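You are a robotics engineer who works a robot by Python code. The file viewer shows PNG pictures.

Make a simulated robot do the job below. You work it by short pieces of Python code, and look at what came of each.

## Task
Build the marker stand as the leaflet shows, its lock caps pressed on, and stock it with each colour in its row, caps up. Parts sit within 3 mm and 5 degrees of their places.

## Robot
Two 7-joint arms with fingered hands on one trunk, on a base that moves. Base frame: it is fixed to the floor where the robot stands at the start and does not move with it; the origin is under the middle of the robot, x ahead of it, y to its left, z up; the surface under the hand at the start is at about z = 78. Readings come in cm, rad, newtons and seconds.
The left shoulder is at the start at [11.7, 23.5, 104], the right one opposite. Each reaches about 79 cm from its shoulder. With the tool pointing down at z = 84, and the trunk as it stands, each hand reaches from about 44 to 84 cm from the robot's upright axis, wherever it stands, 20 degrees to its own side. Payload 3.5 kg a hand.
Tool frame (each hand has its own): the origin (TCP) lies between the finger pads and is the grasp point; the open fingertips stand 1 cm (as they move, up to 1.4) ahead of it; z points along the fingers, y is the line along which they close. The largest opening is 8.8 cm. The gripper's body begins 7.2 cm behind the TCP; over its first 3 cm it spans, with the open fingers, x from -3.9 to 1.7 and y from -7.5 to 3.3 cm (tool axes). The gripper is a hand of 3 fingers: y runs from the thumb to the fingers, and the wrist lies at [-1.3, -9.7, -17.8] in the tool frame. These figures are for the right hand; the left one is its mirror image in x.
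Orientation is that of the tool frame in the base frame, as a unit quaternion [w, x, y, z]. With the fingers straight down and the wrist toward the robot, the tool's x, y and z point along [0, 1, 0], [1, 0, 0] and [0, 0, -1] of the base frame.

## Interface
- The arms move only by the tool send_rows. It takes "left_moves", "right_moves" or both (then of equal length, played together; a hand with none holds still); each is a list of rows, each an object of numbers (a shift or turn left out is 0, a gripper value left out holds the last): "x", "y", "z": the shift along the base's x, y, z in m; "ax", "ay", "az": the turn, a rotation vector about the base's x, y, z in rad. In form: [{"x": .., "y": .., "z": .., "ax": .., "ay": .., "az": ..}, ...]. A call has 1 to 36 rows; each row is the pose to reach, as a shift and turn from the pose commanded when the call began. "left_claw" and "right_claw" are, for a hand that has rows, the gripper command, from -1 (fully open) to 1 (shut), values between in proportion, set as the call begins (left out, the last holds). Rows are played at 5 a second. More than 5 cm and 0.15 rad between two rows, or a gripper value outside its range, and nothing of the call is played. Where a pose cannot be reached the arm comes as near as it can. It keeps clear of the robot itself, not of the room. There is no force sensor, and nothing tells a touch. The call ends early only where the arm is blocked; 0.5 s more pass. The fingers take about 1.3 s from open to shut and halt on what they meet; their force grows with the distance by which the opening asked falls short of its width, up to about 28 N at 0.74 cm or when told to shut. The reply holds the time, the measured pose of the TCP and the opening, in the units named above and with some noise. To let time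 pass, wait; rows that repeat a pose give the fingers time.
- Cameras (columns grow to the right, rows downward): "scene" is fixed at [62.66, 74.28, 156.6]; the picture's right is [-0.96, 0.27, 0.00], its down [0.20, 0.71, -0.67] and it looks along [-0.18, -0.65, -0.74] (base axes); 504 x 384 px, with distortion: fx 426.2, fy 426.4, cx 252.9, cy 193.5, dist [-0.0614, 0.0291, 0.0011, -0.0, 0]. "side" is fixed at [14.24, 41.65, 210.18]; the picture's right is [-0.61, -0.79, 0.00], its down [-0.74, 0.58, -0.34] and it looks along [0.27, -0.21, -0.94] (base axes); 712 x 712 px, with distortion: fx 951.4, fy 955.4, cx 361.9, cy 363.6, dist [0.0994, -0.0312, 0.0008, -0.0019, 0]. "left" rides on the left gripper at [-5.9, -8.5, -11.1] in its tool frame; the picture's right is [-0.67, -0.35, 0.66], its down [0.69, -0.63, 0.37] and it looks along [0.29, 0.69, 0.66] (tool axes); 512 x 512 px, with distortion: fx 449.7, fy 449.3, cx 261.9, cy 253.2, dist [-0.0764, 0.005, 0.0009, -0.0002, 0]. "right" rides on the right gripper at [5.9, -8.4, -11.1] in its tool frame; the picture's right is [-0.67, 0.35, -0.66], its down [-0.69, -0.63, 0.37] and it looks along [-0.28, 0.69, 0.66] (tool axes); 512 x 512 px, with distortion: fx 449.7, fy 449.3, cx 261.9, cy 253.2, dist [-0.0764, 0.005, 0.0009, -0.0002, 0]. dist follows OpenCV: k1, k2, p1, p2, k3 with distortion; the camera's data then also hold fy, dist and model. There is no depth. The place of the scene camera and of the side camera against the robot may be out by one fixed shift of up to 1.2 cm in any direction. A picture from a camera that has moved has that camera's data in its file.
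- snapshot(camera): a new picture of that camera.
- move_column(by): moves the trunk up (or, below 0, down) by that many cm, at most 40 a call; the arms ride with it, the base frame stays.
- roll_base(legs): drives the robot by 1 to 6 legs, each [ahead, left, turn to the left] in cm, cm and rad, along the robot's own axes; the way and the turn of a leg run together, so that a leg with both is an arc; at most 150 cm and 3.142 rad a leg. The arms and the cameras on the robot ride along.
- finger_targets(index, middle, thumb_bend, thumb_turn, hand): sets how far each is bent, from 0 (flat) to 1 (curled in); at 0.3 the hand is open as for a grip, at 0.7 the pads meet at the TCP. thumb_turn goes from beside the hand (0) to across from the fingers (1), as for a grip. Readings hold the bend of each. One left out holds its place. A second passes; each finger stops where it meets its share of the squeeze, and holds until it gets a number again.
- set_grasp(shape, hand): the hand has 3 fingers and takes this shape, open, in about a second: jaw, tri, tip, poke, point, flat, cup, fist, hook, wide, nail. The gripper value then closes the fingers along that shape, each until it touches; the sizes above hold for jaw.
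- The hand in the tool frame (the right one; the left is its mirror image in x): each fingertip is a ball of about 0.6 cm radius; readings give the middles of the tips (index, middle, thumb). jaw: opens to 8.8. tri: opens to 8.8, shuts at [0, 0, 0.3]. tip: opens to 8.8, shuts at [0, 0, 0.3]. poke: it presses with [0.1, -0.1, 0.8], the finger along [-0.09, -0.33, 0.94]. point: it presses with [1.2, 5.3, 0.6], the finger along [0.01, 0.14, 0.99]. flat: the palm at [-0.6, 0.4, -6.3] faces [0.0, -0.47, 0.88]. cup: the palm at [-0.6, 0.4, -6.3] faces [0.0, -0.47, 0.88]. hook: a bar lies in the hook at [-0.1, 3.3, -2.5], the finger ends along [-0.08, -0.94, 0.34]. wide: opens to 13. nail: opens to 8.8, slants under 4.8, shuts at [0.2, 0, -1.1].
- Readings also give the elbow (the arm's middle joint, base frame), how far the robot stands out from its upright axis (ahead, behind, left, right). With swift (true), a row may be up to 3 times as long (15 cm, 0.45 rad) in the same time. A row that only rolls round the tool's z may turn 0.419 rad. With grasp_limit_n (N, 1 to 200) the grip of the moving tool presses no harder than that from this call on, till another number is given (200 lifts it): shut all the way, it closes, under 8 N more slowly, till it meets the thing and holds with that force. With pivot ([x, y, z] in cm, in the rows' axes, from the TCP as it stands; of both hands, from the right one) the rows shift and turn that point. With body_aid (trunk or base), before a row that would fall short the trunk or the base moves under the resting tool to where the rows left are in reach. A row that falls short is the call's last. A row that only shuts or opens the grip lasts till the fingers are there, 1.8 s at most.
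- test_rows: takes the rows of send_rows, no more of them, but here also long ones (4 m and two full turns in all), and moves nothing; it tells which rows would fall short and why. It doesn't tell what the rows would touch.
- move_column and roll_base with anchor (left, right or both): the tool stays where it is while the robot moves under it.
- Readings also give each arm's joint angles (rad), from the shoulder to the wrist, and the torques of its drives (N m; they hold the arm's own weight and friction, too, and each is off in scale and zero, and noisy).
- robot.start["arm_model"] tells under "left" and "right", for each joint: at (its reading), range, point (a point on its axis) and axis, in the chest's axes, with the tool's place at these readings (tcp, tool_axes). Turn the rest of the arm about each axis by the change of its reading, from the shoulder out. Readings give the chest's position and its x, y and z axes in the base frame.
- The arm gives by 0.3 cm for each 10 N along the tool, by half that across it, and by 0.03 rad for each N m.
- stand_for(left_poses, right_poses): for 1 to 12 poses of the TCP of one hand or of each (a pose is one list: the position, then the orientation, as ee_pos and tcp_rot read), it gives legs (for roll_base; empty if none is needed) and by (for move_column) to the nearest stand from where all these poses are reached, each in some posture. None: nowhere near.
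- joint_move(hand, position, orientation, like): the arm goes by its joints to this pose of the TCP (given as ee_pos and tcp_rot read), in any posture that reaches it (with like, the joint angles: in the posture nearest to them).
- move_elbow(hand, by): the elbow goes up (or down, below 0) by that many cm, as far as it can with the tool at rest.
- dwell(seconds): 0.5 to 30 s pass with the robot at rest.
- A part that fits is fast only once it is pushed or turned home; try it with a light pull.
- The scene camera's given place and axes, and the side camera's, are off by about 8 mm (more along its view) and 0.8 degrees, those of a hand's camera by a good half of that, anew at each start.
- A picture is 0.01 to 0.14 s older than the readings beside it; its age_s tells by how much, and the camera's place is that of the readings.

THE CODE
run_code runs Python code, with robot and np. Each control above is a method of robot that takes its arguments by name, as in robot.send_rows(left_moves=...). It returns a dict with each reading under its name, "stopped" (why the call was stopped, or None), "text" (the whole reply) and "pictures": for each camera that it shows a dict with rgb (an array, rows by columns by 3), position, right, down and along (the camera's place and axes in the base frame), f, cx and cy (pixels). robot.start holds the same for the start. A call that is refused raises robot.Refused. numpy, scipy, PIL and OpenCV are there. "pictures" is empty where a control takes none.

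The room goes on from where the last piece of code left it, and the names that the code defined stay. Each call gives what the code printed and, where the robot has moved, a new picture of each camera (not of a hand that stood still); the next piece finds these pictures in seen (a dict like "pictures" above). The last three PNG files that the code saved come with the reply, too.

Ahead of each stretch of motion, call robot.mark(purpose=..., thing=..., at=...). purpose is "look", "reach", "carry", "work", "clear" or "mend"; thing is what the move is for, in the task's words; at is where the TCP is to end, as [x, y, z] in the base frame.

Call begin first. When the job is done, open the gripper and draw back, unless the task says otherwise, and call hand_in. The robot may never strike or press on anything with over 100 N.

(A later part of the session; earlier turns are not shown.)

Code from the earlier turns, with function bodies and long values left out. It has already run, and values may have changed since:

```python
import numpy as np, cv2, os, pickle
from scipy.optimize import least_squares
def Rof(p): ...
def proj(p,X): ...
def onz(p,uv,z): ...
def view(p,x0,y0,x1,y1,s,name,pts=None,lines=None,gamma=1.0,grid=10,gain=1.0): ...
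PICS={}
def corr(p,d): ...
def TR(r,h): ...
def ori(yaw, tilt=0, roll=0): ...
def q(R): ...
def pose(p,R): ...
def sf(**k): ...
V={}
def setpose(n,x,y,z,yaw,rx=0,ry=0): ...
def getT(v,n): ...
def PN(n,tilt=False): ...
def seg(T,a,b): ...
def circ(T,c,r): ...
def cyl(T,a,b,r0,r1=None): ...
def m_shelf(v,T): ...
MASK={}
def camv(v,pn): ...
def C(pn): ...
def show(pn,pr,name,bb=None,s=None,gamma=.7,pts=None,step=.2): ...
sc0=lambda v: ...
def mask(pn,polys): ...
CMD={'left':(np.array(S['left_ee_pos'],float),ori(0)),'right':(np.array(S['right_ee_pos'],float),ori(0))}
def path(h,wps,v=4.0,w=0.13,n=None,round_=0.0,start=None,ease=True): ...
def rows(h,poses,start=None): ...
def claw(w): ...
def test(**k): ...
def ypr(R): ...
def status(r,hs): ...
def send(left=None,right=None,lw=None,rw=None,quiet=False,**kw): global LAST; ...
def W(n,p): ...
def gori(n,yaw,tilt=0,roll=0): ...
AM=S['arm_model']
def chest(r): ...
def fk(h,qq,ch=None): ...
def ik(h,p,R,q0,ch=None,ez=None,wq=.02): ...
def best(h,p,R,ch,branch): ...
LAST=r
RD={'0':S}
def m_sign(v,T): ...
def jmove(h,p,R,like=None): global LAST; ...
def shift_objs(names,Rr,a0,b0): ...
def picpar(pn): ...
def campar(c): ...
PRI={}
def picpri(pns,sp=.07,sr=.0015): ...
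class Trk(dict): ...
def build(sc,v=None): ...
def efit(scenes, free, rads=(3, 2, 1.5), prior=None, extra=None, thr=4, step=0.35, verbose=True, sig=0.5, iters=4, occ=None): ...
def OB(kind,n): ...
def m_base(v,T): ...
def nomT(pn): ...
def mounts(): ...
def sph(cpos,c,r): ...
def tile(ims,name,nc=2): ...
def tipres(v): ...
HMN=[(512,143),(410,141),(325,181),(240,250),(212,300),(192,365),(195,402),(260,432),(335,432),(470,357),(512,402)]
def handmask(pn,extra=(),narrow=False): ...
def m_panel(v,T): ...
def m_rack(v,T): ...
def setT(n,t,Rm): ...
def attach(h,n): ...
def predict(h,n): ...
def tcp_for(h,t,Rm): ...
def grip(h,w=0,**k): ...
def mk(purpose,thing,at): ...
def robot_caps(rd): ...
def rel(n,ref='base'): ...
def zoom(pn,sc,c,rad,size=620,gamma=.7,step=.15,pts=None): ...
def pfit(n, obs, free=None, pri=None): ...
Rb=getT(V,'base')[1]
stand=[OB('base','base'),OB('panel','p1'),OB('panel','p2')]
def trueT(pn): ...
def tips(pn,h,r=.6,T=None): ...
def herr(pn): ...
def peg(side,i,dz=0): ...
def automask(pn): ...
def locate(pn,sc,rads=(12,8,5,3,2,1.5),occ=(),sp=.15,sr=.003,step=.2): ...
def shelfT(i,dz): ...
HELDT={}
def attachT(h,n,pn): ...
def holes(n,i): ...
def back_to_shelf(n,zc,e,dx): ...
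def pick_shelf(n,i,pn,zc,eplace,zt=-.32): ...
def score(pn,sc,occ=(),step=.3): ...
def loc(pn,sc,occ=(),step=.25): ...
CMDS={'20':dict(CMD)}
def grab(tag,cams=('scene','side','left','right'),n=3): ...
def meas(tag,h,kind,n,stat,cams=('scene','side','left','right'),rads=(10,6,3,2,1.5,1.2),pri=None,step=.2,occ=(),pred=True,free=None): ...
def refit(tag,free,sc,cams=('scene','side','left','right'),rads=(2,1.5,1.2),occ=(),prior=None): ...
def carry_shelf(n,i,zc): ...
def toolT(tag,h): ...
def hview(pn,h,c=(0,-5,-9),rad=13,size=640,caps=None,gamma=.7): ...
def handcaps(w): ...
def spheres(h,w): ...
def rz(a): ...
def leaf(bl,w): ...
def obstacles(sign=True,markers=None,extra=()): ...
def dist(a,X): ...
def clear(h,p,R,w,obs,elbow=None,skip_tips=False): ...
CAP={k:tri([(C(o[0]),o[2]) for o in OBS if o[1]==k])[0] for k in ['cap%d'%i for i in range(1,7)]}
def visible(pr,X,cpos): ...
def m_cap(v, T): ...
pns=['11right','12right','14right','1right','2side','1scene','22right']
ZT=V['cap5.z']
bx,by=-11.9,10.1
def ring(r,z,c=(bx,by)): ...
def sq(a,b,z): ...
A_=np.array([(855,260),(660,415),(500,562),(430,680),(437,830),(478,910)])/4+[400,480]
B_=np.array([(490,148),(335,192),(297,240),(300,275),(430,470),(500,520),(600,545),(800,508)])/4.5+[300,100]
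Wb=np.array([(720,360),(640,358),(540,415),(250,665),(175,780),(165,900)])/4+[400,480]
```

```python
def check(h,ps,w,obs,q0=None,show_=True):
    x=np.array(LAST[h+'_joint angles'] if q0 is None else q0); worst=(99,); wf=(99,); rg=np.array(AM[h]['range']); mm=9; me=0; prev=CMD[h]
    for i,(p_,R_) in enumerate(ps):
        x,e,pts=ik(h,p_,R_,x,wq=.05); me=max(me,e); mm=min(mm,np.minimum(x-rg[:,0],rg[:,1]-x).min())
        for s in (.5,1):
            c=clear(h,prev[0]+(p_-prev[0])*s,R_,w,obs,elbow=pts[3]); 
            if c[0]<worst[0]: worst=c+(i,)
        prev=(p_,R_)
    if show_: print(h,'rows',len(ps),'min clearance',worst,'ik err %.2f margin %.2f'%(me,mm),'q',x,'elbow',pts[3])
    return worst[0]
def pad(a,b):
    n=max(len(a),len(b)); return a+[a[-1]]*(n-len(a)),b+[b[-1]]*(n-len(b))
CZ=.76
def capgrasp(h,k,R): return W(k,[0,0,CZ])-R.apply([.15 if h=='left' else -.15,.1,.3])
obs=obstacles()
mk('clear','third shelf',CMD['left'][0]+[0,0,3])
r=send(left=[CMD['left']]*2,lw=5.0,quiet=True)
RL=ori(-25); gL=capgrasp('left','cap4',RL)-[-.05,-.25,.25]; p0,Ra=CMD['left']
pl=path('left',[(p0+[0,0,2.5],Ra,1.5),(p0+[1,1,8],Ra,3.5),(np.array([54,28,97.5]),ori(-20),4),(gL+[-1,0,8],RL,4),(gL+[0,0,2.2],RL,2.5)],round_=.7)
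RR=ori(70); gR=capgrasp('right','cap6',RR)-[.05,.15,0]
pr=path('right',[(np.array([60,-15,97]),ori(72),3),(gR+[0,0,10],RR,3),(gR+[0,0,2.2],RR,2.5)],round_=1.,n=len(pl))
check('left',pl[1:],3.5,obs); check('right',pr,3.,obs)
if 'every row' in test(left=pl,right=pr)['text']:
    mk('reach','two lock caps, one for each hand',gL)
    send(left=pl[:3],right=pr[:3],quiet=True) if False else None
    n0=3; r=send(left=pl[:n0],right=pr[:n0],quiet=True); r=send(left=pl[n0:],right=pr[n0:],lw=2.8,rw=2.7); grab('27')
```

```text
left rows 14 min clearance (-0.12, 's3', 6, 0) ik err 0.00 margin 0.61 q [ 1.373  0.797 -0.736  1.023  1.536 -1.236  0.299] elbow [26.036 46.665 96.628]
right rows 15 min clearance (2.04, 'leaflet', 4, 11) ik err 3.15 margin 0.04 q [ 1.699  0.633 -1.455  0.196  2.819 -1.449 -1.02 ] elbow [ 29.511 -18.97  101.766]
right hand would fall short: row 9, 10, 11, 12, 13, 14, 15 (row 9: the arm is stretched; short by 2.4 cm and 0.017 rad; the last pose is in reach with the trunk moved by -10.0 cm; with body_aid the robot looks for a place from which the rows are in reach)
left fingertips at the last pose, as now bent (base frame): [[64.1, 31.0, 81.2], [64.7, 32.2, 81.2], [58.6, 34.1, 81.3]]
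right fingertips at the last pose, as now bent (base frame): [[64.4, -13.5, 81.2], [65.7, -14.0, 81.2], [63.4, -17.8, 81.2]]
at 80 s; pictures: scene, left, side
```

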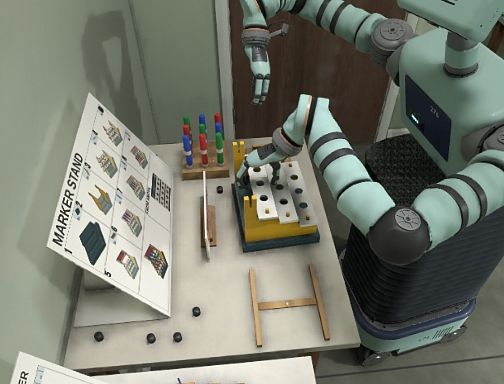

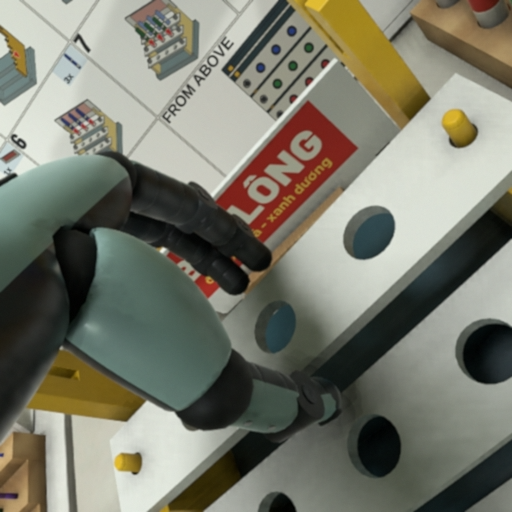

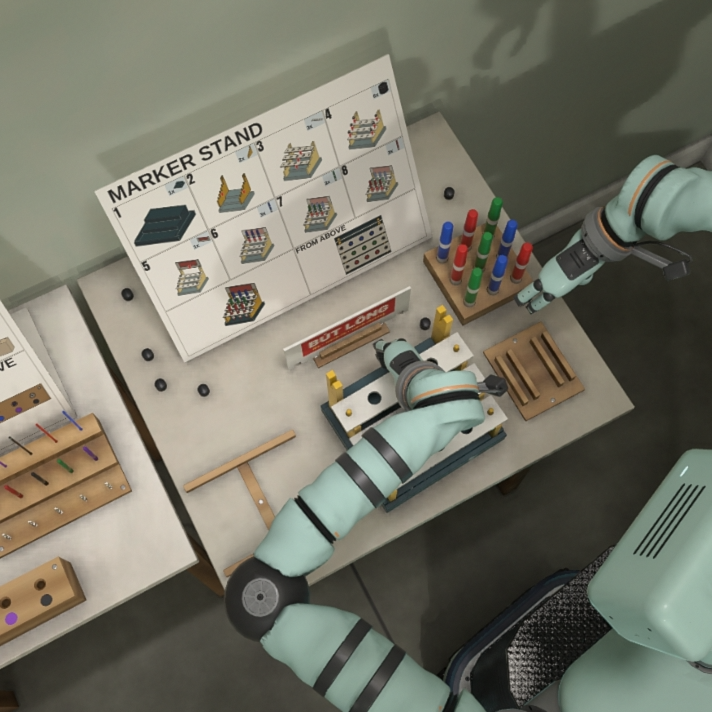

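```python
mk('reach','first lock cap',gL)
r=send(left=pl[:2],quiet=True); r=send(left=pl[2:],lw=2.8); grab('27')
def m_leaf(v,T):  # frame lines of the leaflet board, origin at its lower left corner; x up the board
    return [seg(T,[0,0,0],[29.6,0,0]),seg(T,[0,0,0],[0,-41,0])]
allst=stand+[OB('shelf',s) for s in('s1','s2','s3')]+[OB('sign','sign')]
refit('27',PN('p1',True)+PN('p2',True)+PN('s3',True)+PN('s2',True)+PN('s1',True),allst,cams=('scene','side','right')); print([rel(n) for n in('p1','p2','s1','s2','s3')])
show('27left',build([OB('cap',k) for k in CAP])+tips('27left','left'),'a.png',bb=[100,100,512,512],s=3,step=.06)
```

```text
left t=83.9 [61.58 32.73 81.64] err [ 0.006 -0.065  0.346] [-0.12  0.19 -0.  ] w 2.8 tips [[-0.48, 2.04, 0.3], [0.94, 1.96, 0.24], [-0.12, -1.97, 0.25]] 
   q [1.363, 0.806, -0.714, 1.059, 1.529, -1.265, 0.328] tq [15.8, 5.61, 4.23, 1.37, 0.06, 0.27, 0.06] elb [25.9, 46.92, 96.52]
p1.x 40.230±0.010; p1.y 20.623±0.014; p1.z 79.695±0.014; p1.yaw -6.267±0.071; p1.rx 0.035±0.085; p1.ry -0.053±0.057; p2.x 38.415±0.009; p2.y 3.799±0.017; p2.z 79.678±0.020; p2.yaw -6.357±0.092; p2.rx -0.198±0.102; p2.ry -0.041±0.068; s3.x 42.511±0.004; s3.y 11.927±0.006; s3.z 89.683±0.008; s3.yaw -6.360±0.030; s3.rx -0.008±0.054; s3.ry 0.181±0.169; s2.x 38.112±0.003; s2.y 12.364±0.005; s2.z 87.680±0.007; s2.yaw -6.293±0.029; s2.rx -0.041±0.053; s2.ry -0.122±0.231; s1.x 33.602±0.003; s1.y 12.909±0.005; s1.z 85.685±0.007; s1.yaw -6.203±0.027; s1.rx -0.020±0.052; s1.ry 0.096±0.268
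pic.27right [ 0.085 -0.152 -0.001] [-1.131 -0.627 -1.722] sd [0.026 0.022 0.015]
{'27scene': (1927, 0.16), '27side': (2274, 0.12), '27right': (1889, 0.1)}
[(array([-0.02 ,  8.438,  1.422]), array([-0.096, -0.053,  0.035])), (array([-0.016, -8.484,  1.405]), array([-0.187, -0.041, -0.198])), (array([-5.78 ,  0.057,  7.412]), array([-0.032,  0.096, -0.02 ])), (array([-1.238, -0.001,  9.407]), array([-0.122, -0.122, -0.041])), (array([ 3.183,  0.038, 11.41 ]), array([-0.189,  0.181, -0.008]))]
at 84 s; pictures: scene, left, side, a.png
```

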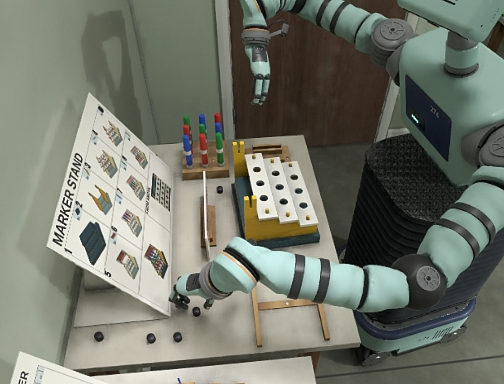

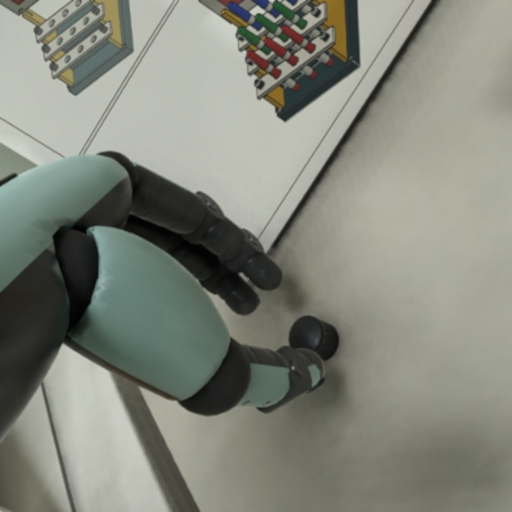

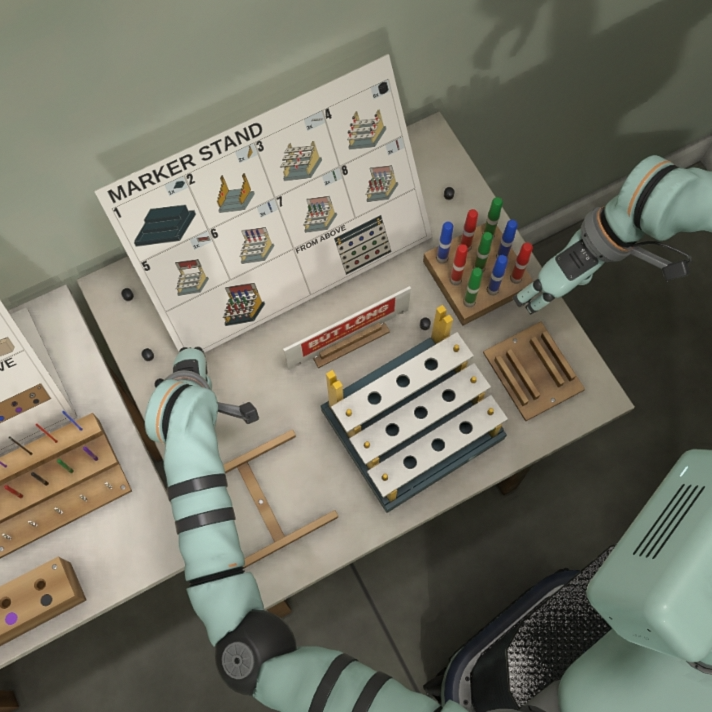

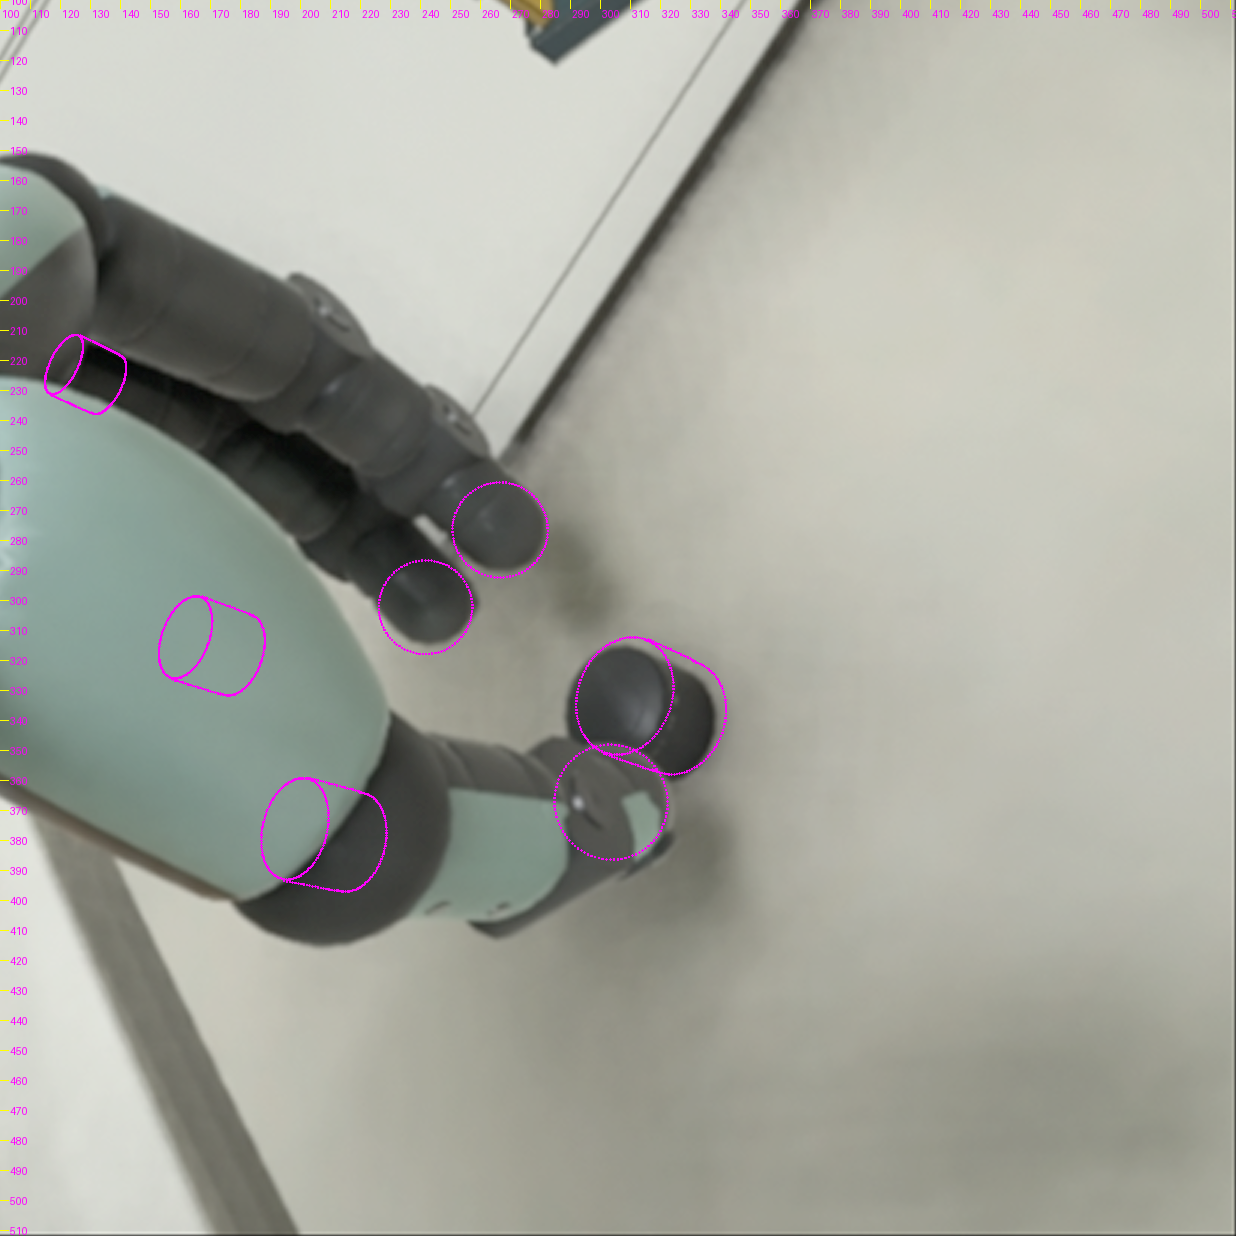

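```python
BODY=[(512,143),(410,141),(325,181),(300,300),(292,345),(275,365),(275,400),(300,425),(335,430),(470,357),(512,402)]
def ownmask(pn,fingers=True):
    h,p0=PICS[pn]; rd=RD[pn[:-len(h)]]; p=corr(p0,np.array([V[k] for k in campar(h)])); t,Rt=nomT(pn); m=np.zeros((512,512),np.uint8); sg=np.array([1 if h=='right' else -1,1,1])
    cv2.fillPoly(m,[np.array(BODY if h=='right' else [(523-x,y) for x,y in BODY],np.int32)],1)
    ft=np.array(rd[h+'_fingertips']); 
    for i,(a,b,ra,rb) in enumerate(handcaps(rd[h+'_grip_width'])[:9]):
        if i<6 and not fingers: continue
        d=ft[i//3]*sg-np.array(handcaps(rd[h+'_grip_width'])[i//3*3][0]); wa=[1,.7,.4][i%3]; wb=[.7,.4,0][i%3]
        for k in np.linspace(0,1,12):
            X=t+Rt@(((np.array(a)+wa*d)*(1-k)+(np.array(b)+wb*d)*k)*sg); u=proj(p,X); dd=(X-p['position'])@p['along']
            cv2.circle(m,(int(u[0]),int(u[1])),int((ra*(1-k)+rb*k)*p['f']/dd+2),1,-1)
    MASK[pn]=m>0
def caploc(tag,h,k,sc=None):
    pn=tag+h; ownmask(pn); pp=picpri([pn],.13,.002)
    V.update(zip(pp,np.r_[Rof(PICS[pn][1])@((TR(RD[tag],h)[0]-nomT(pn)[0])/2),0,0,0]))
    efit({pn:[OB('cap',k)]+(sc or [])},pp[:3],rads=(14,9,5,3,2,1.5),step=.05,iters=3,sig=1.2)
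    e=herr(pn); t,Rt=trueT(pn); print('cap in tool',Rt.T@(W(k,[0,0,CZ])-t)); return e
e=caploc('27','left','cap4')
im=show('27left',build([OB('cap','cap4')])+tips('27left','left'),None,bb=[200,220,380,400],s=5,step=.06)
pm=dict(PICS['27left'][1]); pm['rgb']=(pm['rgb']*(1-.5*MASK['27left'][...,None]*np.array([0,1,1]))).astype(np.uint8)
tile([im,view(pm,100,130,400,430,3,None,gamma=.6)],'a.png')
```

```text
pic.27left [ 0.145 -0.105  0.017] [0. 0. 0.] sd [0.01  0.013 0.07 ]
{'27left': (172, 0.1)}
27left true [61.466 32.613 81.557] true-cmd [-0.108 -0.182  0.263] [-0.104  0.19   0.129]
cap in tool [0.12  0.187 2.512]
at 84 s; pictures: a.png
```

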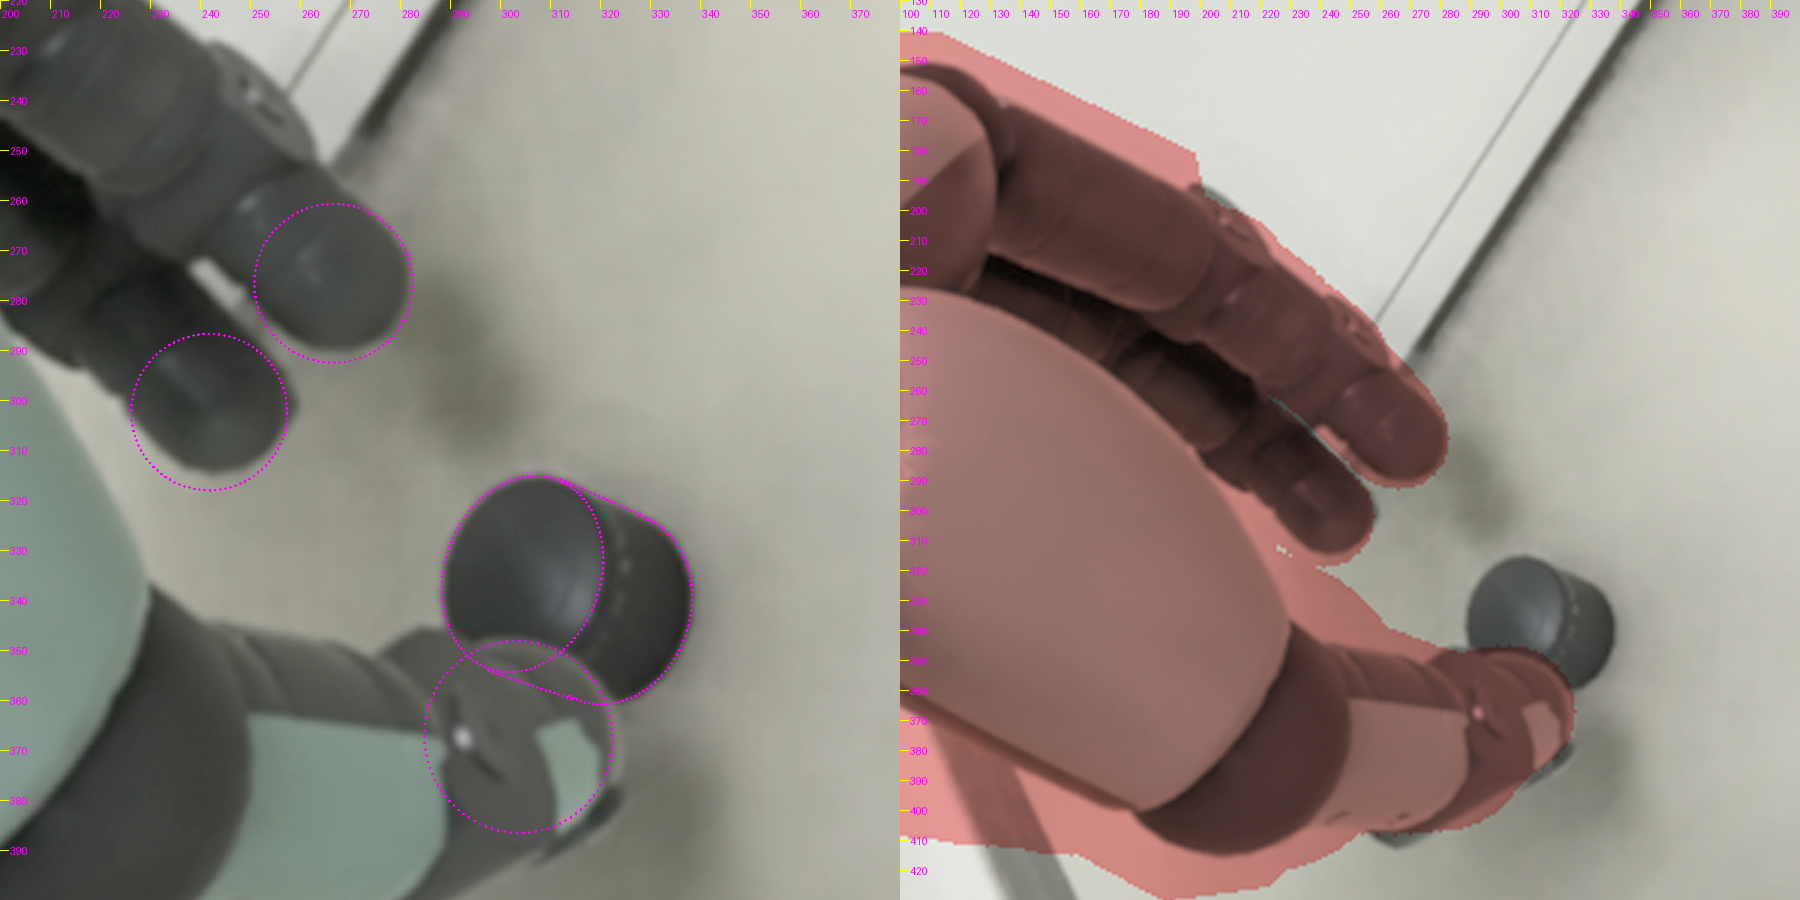

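```python
g=capgrasp('left','cap4',RL)-e
r=send(left=path('left',[(g,RL)],n=4),quiet=True); r=grip('left',0,grasp_limit_n=8); grab('28')
setT('cap4_0',*getT(V,'cap4'))
tile([show('28left',build([OB('cap','cap4')])+tips('28left','left'),None,bb=[200,240,340,380],s=5,step=.06,gamma=.5),view(PICS['28left'][1],200,240,340,380,5,None,gamma=.45),view(PICS['28scene'][1],170,280,220,330,14,None,gamma=.6)],'a.png')
```

```text
left t=86.4 [61.53 32.8  79.31] err [-0.102  0.073  0.228] [-0.12  0.19  0.09] w 1.08 tips [[-0.51, 0.9, 0.34], [0.89, 1.15, 0.24], [-0.04, -1.05, 0.23]] 
   q [1.333, 0.784, -0.717, 1.038, 1.497, -1.216, 0.3] tq [15.54, 6.04, 3.92, 1.6, 0.06, 0.26, 0.06] elb [25.38, 47.04, 95.38]
at 86 s; pictures: scene, left, side, a.png
```

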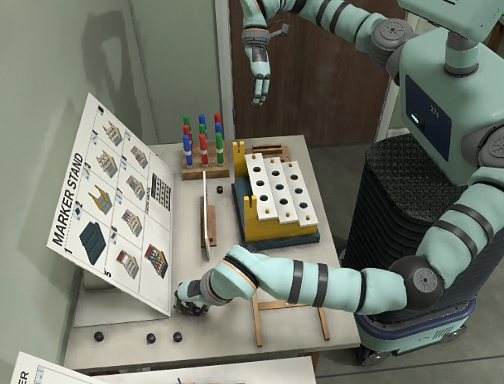

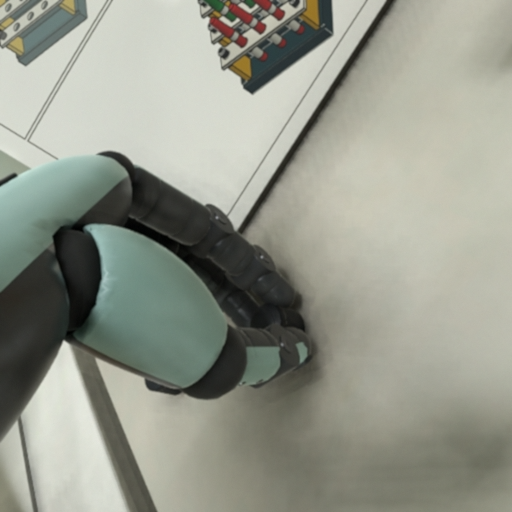

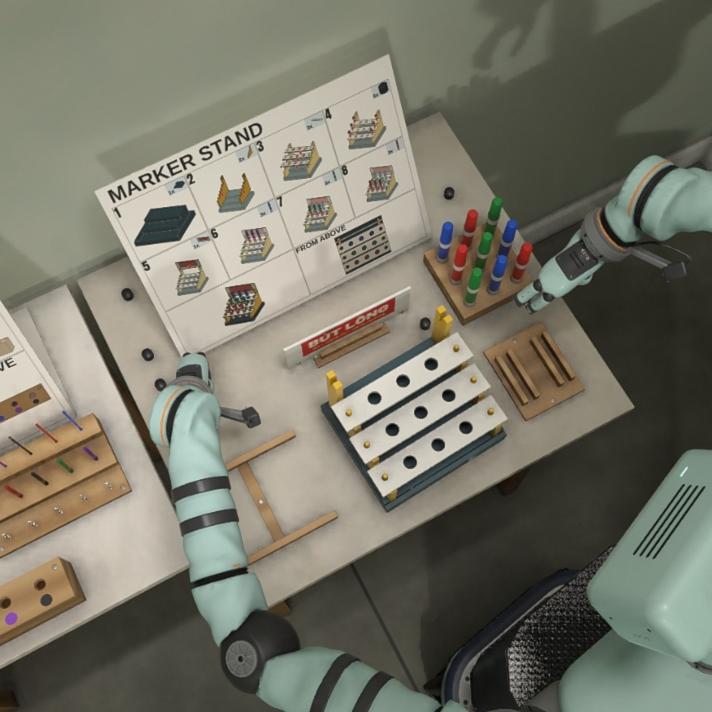

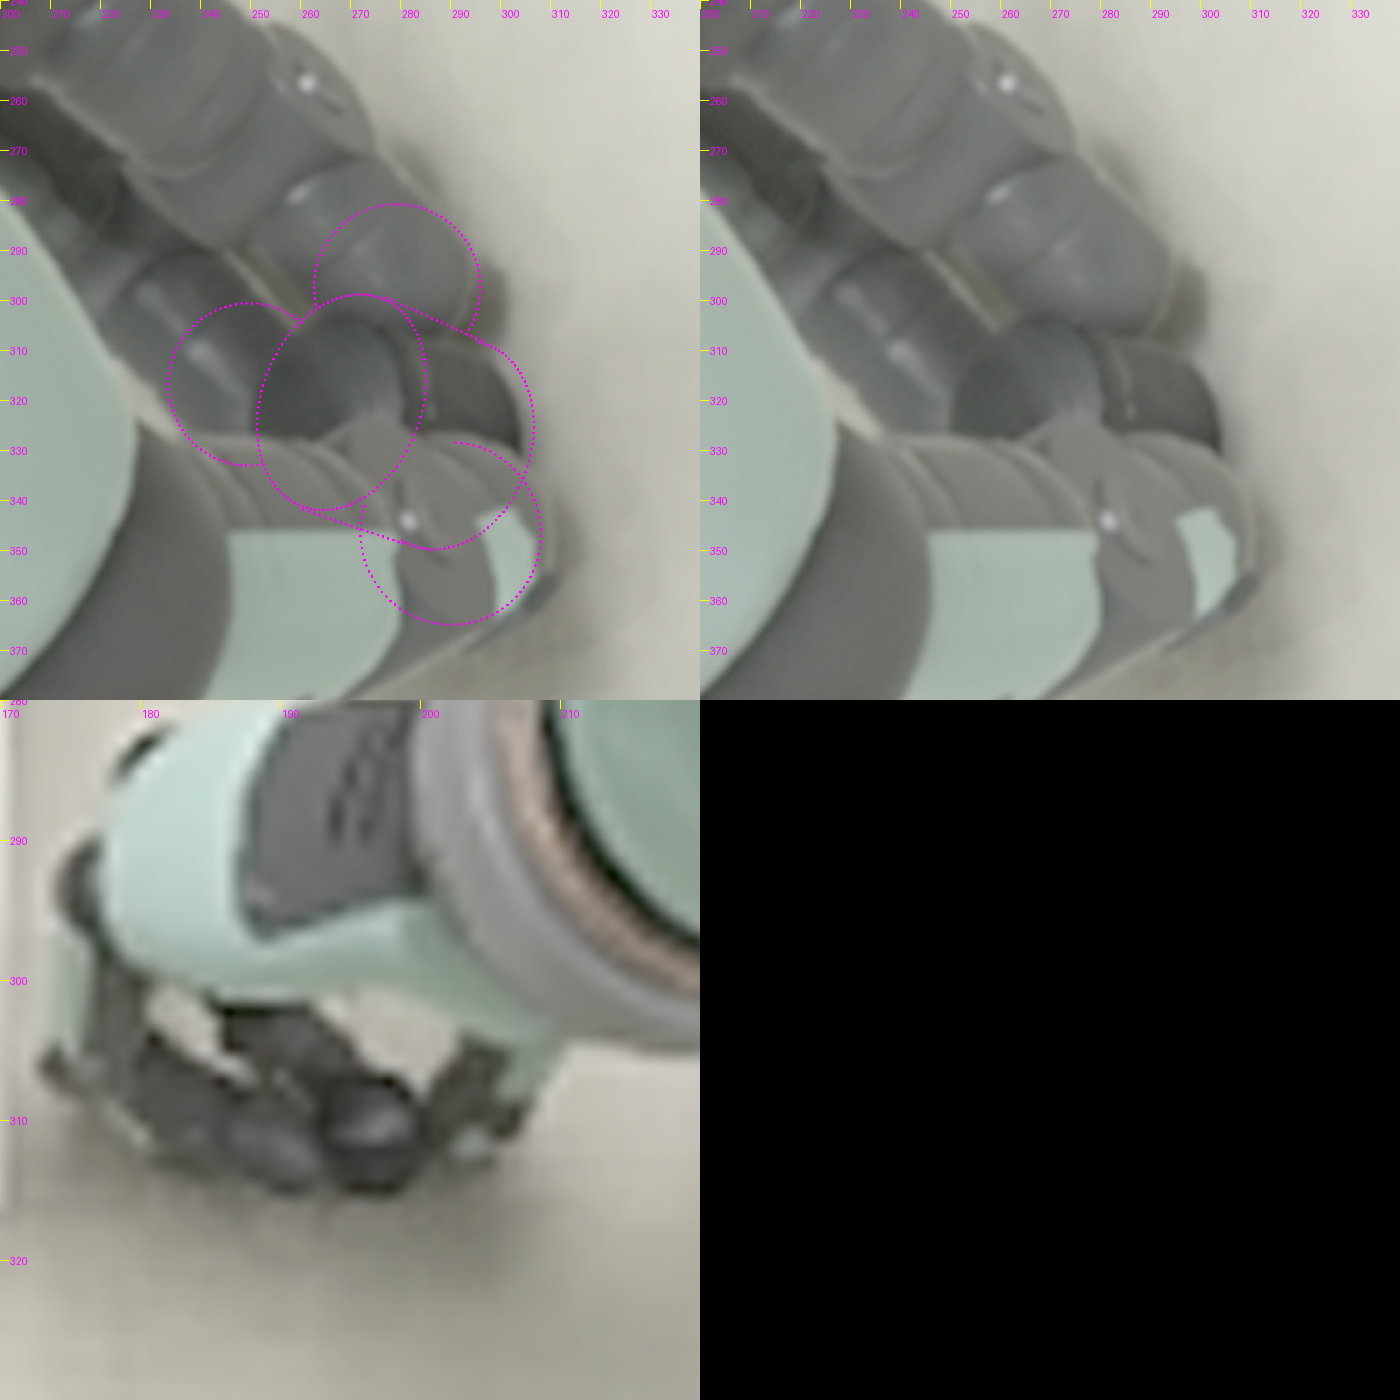

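```python
def seat(side,i):
    p_=peg(side,i,1.5); p_[2]=V['s%d.z'%(i+1)]; return p_
def capheld(h,k,e,off=(0,0,0)):
    p_,R_=CMD[h]; a=R_.inv().apply(W(k,[0,0,0])-p_-e)+off; HELDT[h]=(a,R_.inv()); return a
def capcmd(h,side,i,dz,R_,e): return seat(side,i)+[0,0,dz]-R_.apply(HELDT[h][0])-e
print(capheld('left','cap4',e,(.1,0,0)))
Rp_=gori('base',-90); ePL=np.array([0,-.15,.25]); hov=capcmd('left',1,0,1.4,Rp_,ePL); g,R_=CMD['left']
ps=path('left',[(g+[0,0,2],R_,1.2),(g+[-4,0,8],ori(-35),3.5),(np.array([41,27,90.5]),ori(-85),4),(hov+[0,0,1.5],Rp_,3),(hov,Rp_,1.)],round_=.6)
obs=obstacles(); check('left',ps,1.2,obs)
if 'every row' in test(left=ps)['text']:
    mk('carry','first lock cap to the front left peg',capcmd('left',1,0,0,Rp_,ePL)); r=send(left=ps); grab('29',n=6)
    for c in ('left','right'): loc('29'+c,allst)
    herr('29left'); t,Rt=trueT('29left'); setT('cap4',t+Rt@HELDT['left'][0],np.eye(3))
    sc=[OB('cap','cap4')]+allst
    tile([zoom('29'+c,sc,W('cap4',[0,0,.3]),2.8,size=640,gamma=.5,step=.06) for c in('left','right','side','scene')],'a.png')
```

```text
[0.25 0.1  1.06]
left rows 16 min clearance (1.09, 's2', 3, 13) ik err 0.00 margin 0.54 q [ 1.189  1.016 -0.605  1.974  2.269 -1.655 -0.07 ] elbow [21.367 53.416 96.128]
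every row is in reach
left fingertips at the last pose, as now bent (base frame): [[33.6, 20.6, 87.8], [35.0, 20.3, 87.8], [34.3, 22.5, 87.9]]
left t=89.9 [34.16 21.47 88.15] err [-0.152 -0.049  0.255] [ 0.11 -0.12 -0.02] w 1.09 tips [[-0.45, 0.85, 0.22], [0.98, 1.07, 0.26], [-0.04, -1.05, 0.23]] 
   q [1.203, 1.025, -0.607, 1.991, 2.272, -1.655, -0.052] tq [11.23, 4.98, 5.2, -0.17, 0.27, 0.25, -0.02] elb [21.23, 53.71, 96.97]
29left true [34.285 21.205 88.204] true-cmd [-0.027 -0.313  0.309] [ 0.082 -0.198 -0.099]
at 90 s; pictures: scene, left, side, a.png
```

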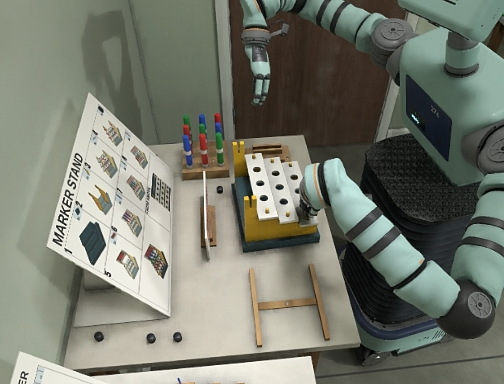

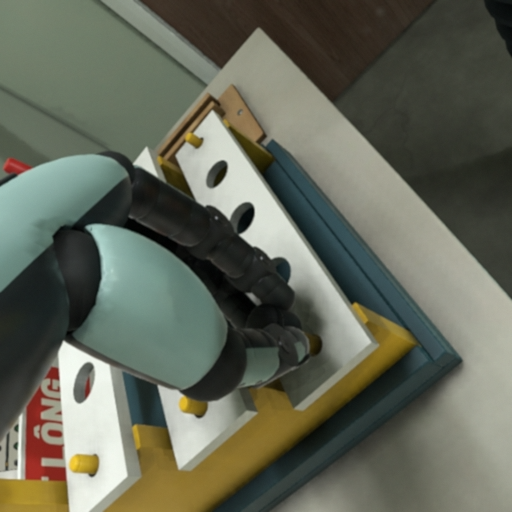

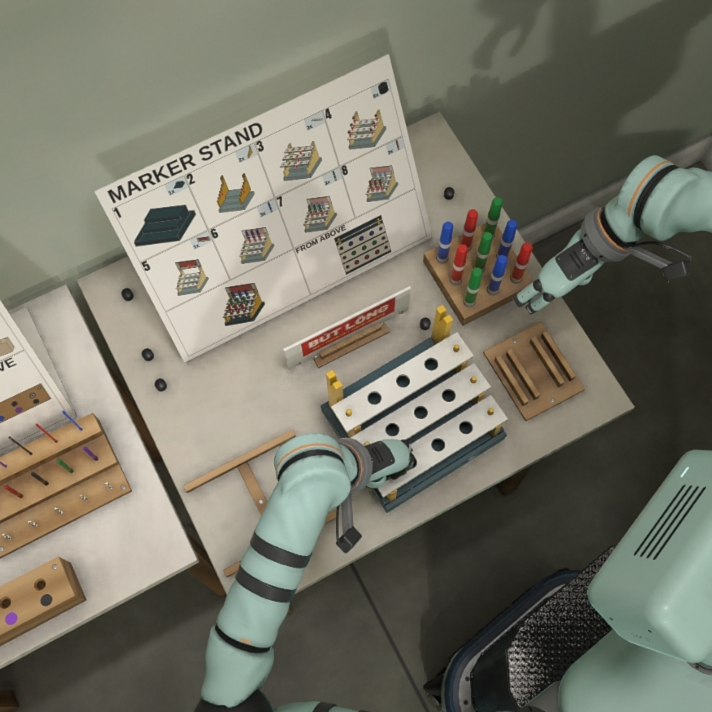

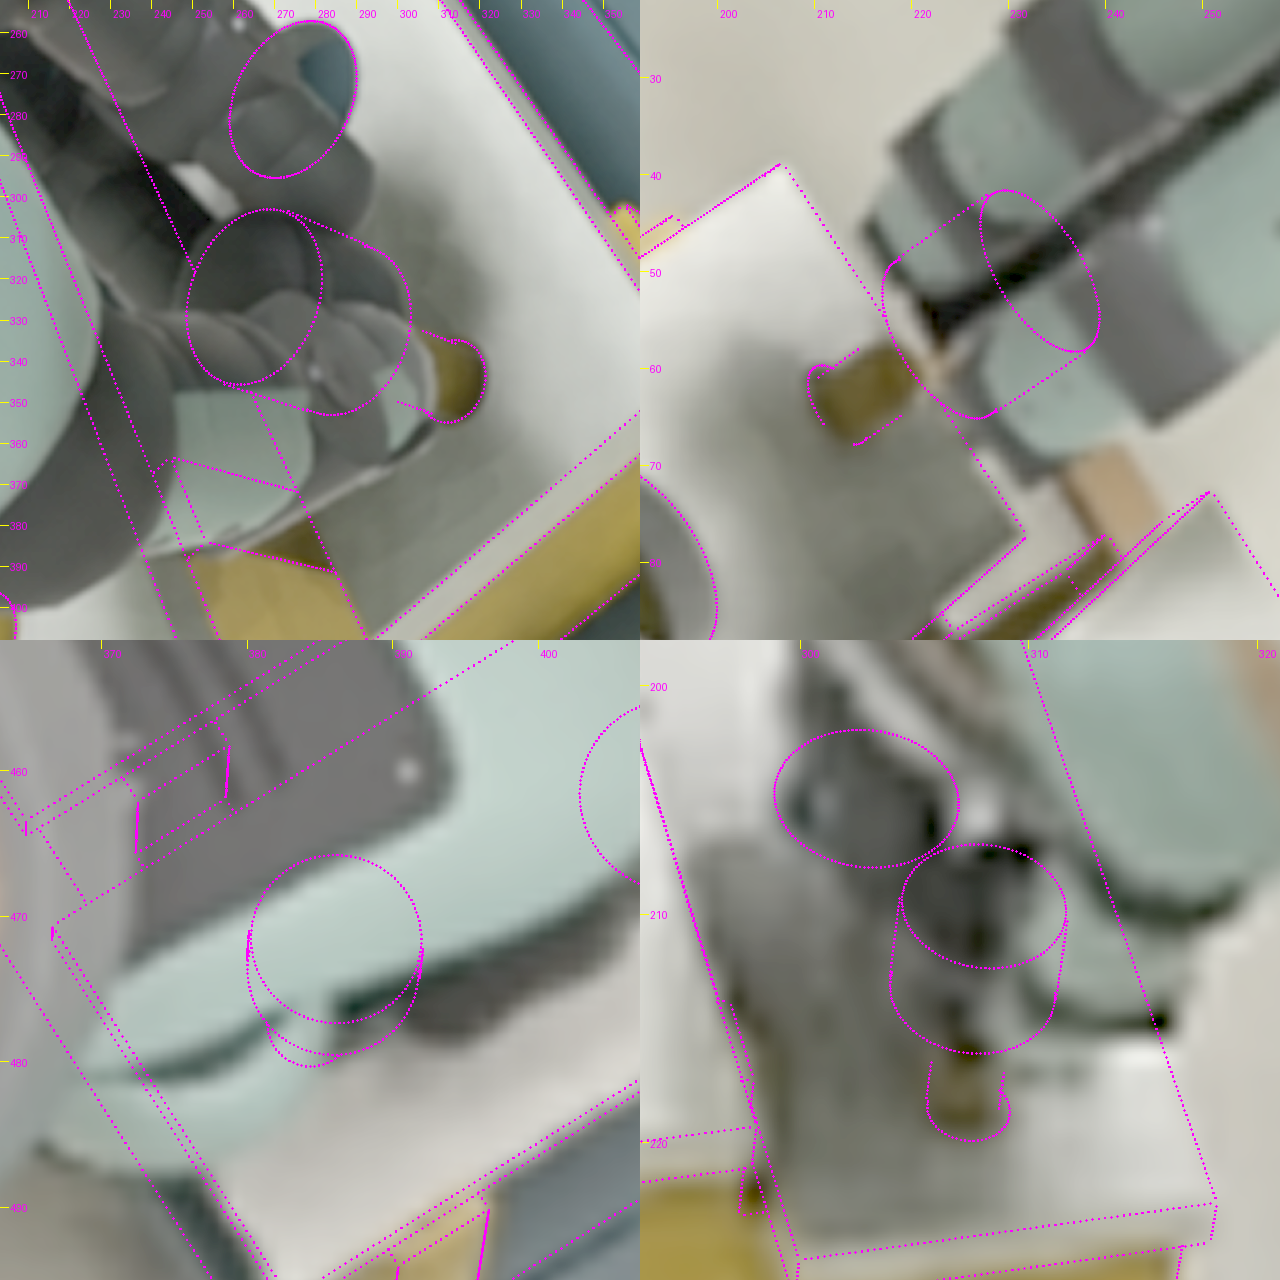

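```python
def enh(tag,h,n=16):
    ps=[robot.snapshot(camera=h)['pictures'][h]['rgb'].astype(np.float32) for i in range(n)]
    a=np.mean(ps,0); p=dict(PICS[tag+h][1]); p['rgb']=np.clip((np.log(a+12)-np.log(16))*125,0,255).astype(np.uint8)
    PICS[tag+'e'+h]=(h,p); RD[tag+'e']=RD[tag]; CMDS[tag+'e']=CMDS[tag]
    for k1,k2 in zip(picpar(tag+'e'+h),picpar(tag+h)): V[k1]=V[k2]
    return tag+'e'+h
pe=enh('29','left')
tile([view(PICS[pe][1],225,275,325,375,7,None),show(pe,build([OB('cap','cap4')]),None,bb=[225,275,325,375],s=7,gamma=1,step=.06)],'a.png')
```

```text
at 90 s; pictures: a.png
```

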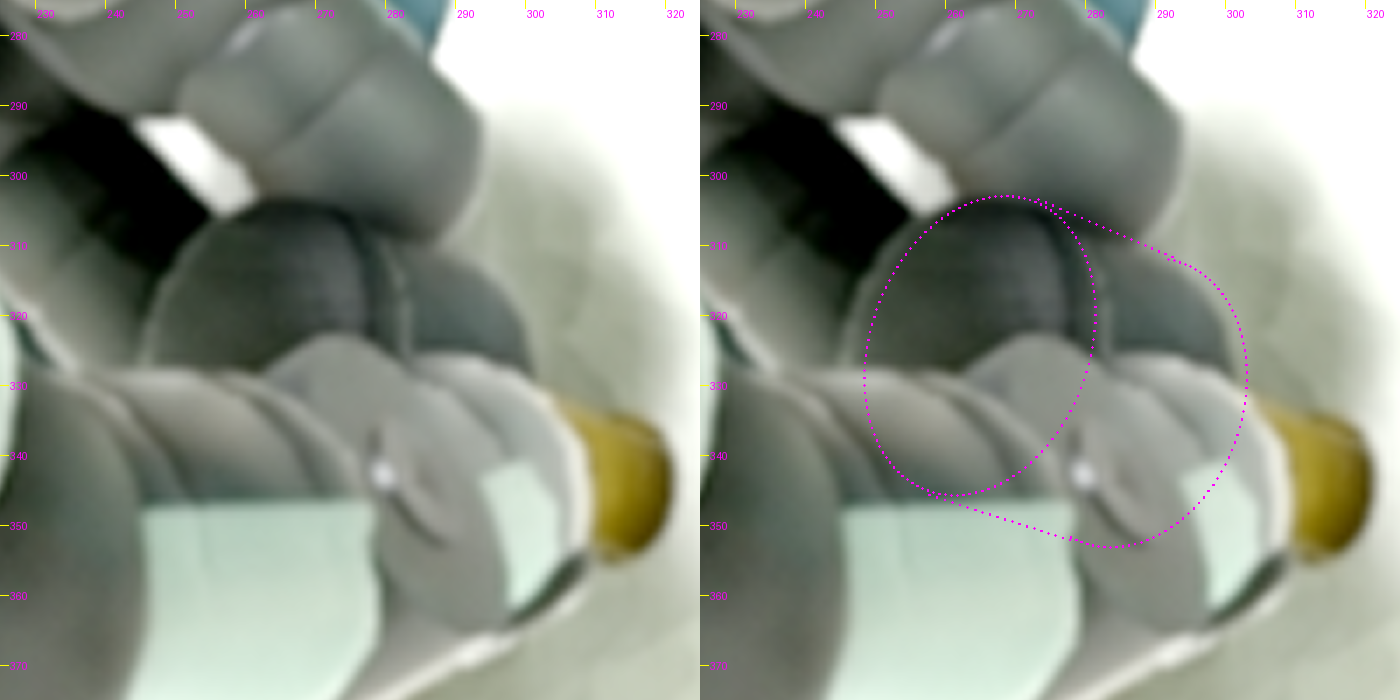

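```python
def tipcenter(rd,h):
    f=np.array(rd[h+'_fingertips'])[:,:2]; s=least_squares(lambda x:np.linalg.norm(f-x[:2],axis=1)-x[2],[0,0,1.2]); return s.x
def capfit(tag,h,k,sz=.1,sxy=.08,st=3.,z0=None,rads=(6,4,2.5,1.5,1.5)):
    pe=tag+'e'+h; ownmask(pe,fingers=False); t,Rt=trueT(tag+h); c=tipcenter(RD[tag],h); a0,b0=HELDT[h]
    Rc=Rt@b0.as_matrix(); ctr=a0+b0.apply([0,0,CZ]); prior=np.r_[c[:2],ctr[2] if z0 is None else z0]
    setT(k,t+Rt@ctr-Rc@[0,0,CZ],Rc); V[k+'.yaw'],V[k+'.rx'],V[k+'.ry']=0,np.degrees(-Rc[1,2]),np.degrees(Rc[0,2]); r0=np.array([V[k+'.rx'],V[k+'.ry']])
    def ex(v):
        to,Ro=getT(v,k); return np.r_[(Rt.T@(to+Ro@[0,0,CZ]-t)-prior)/[sxy,sxy,sz],(np.array([v[k+'.rx'],v[k+'.ry']])-r0)/st]
    pr={**PRI,k+'.rx':100.,k+'.ry':100.}
    efit({pe:[OB('cap',k)]},[k+'.x',k+'.y',k+'.z'],rads=rads[:2],step=.04,extra=ex,prior=pr,sig=2,thr=2.5,verbose=False,iters=3)
    efit({pe:[OB('cap',k)]},[k+'.x',k+'.y',k+'.z',k+'.rx',k+'.ry'],rads=rads[2:],step=.04,extra=ex,prior=pr,sig=1.5,thr=2.5,iters=3)
    attachT(h,k,tag+h); print('tips centre',c,'cap centre in tool',HELDT[h][0]+HELDT[h][1].apply([0,0,CZ]))
    u=proj(C(pe),W(k,[0,0,.6])).astype(int); bb=[u[0]-45,u[1]-45,u[0]+45,u[1]+45]
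    return [view(PICS[pe][1],*bb,7,None),show(pe,build([OB('cap',k)]),None,bb=bb,s=7,gamma=1,step=.06)]
ims=capfit('29','left','cap4'); print('cap-seat',Rb.T@(W('cap4',[0,0,0])-seat(1,0)))
tile(ims+[zoom('29'+c,[OB('cap','cap4')],W('cap4',[0,0,.3]),2.2,size=630,gamma=.5,step=.06) for c in('right','scene')],'a.png')
```

```text
cap4.x 34.567±0.025; cap4.y 21.072±0.058; cap4.z 87.266±0.061; cap4.rx 0.604±1.267; cap4.ry 1.486±0.665
{'29eleft': (131, 0.35)}
tips centre [0.406 0.041 1.178] cap centre in tool [0.314 0.108 0.179]
cap-seat [ 0.035 -0.167  1.581]
at 90 s; pictures: a.png
```

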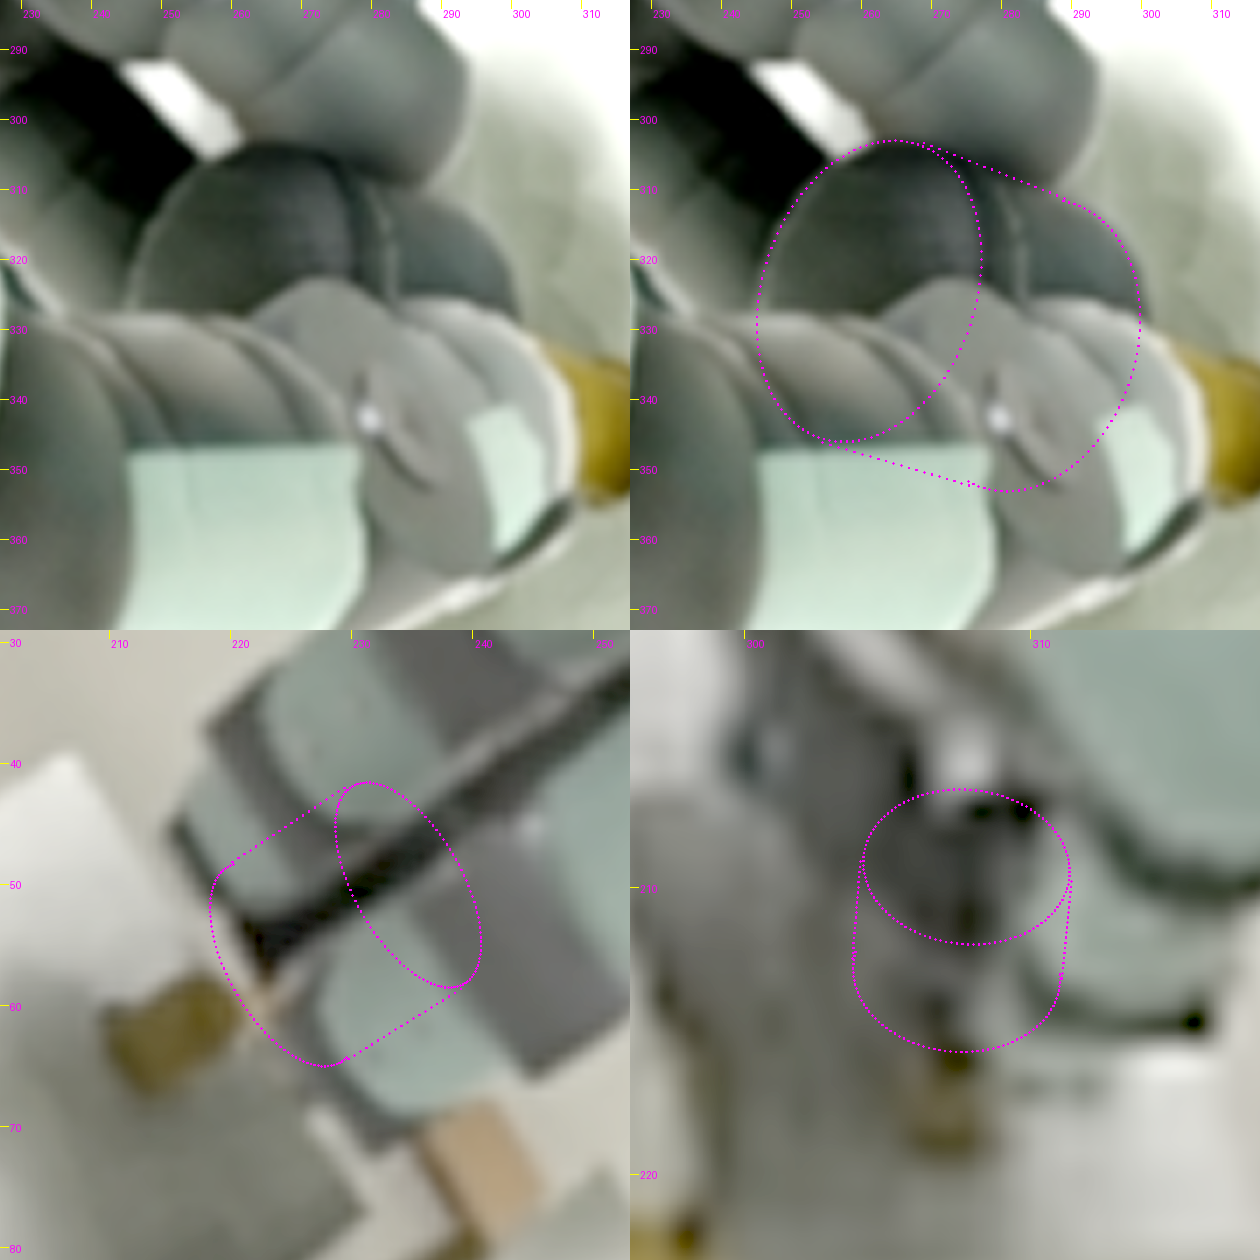

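```python
pr_=enh('29','right'); ps_=enh('29','scene') if False else None
k='cap4'; pe='29eleft'
ims=capfit('29','left',k,sz=.25,sxy=.12,st=8.,rads=(6,4,2.5,2,1.5,1.2)); print('cap-seat',Rb.T@(W(k,[0,0,0])-seat(1,0)))
tile([show(pe,build([OB('cap',k)]),None,bb=[238,295,308,335],s=14,gamma=1,step=.06),show('29right',build([OB('cap',k)]),None,bb=[205,40,245,72],s=24,gamma=.7,step=.06)],'a.png',1)
```

```text
cap4.x 34.522±0.037; cap4.y 21.177±0.091; cap4.z 87.378±0.097; cap4.rx 0.995±1.388; cap4.ry 1.511±0.686
{'29eleft': (127, 0.29)}
tips centre [0.406 0.041 1.178] cap centre in tool [0.26  0.013 0.068]
cap-seat [-0.021 -0.067  1.693]
at 90 s; pictures: a.png
```

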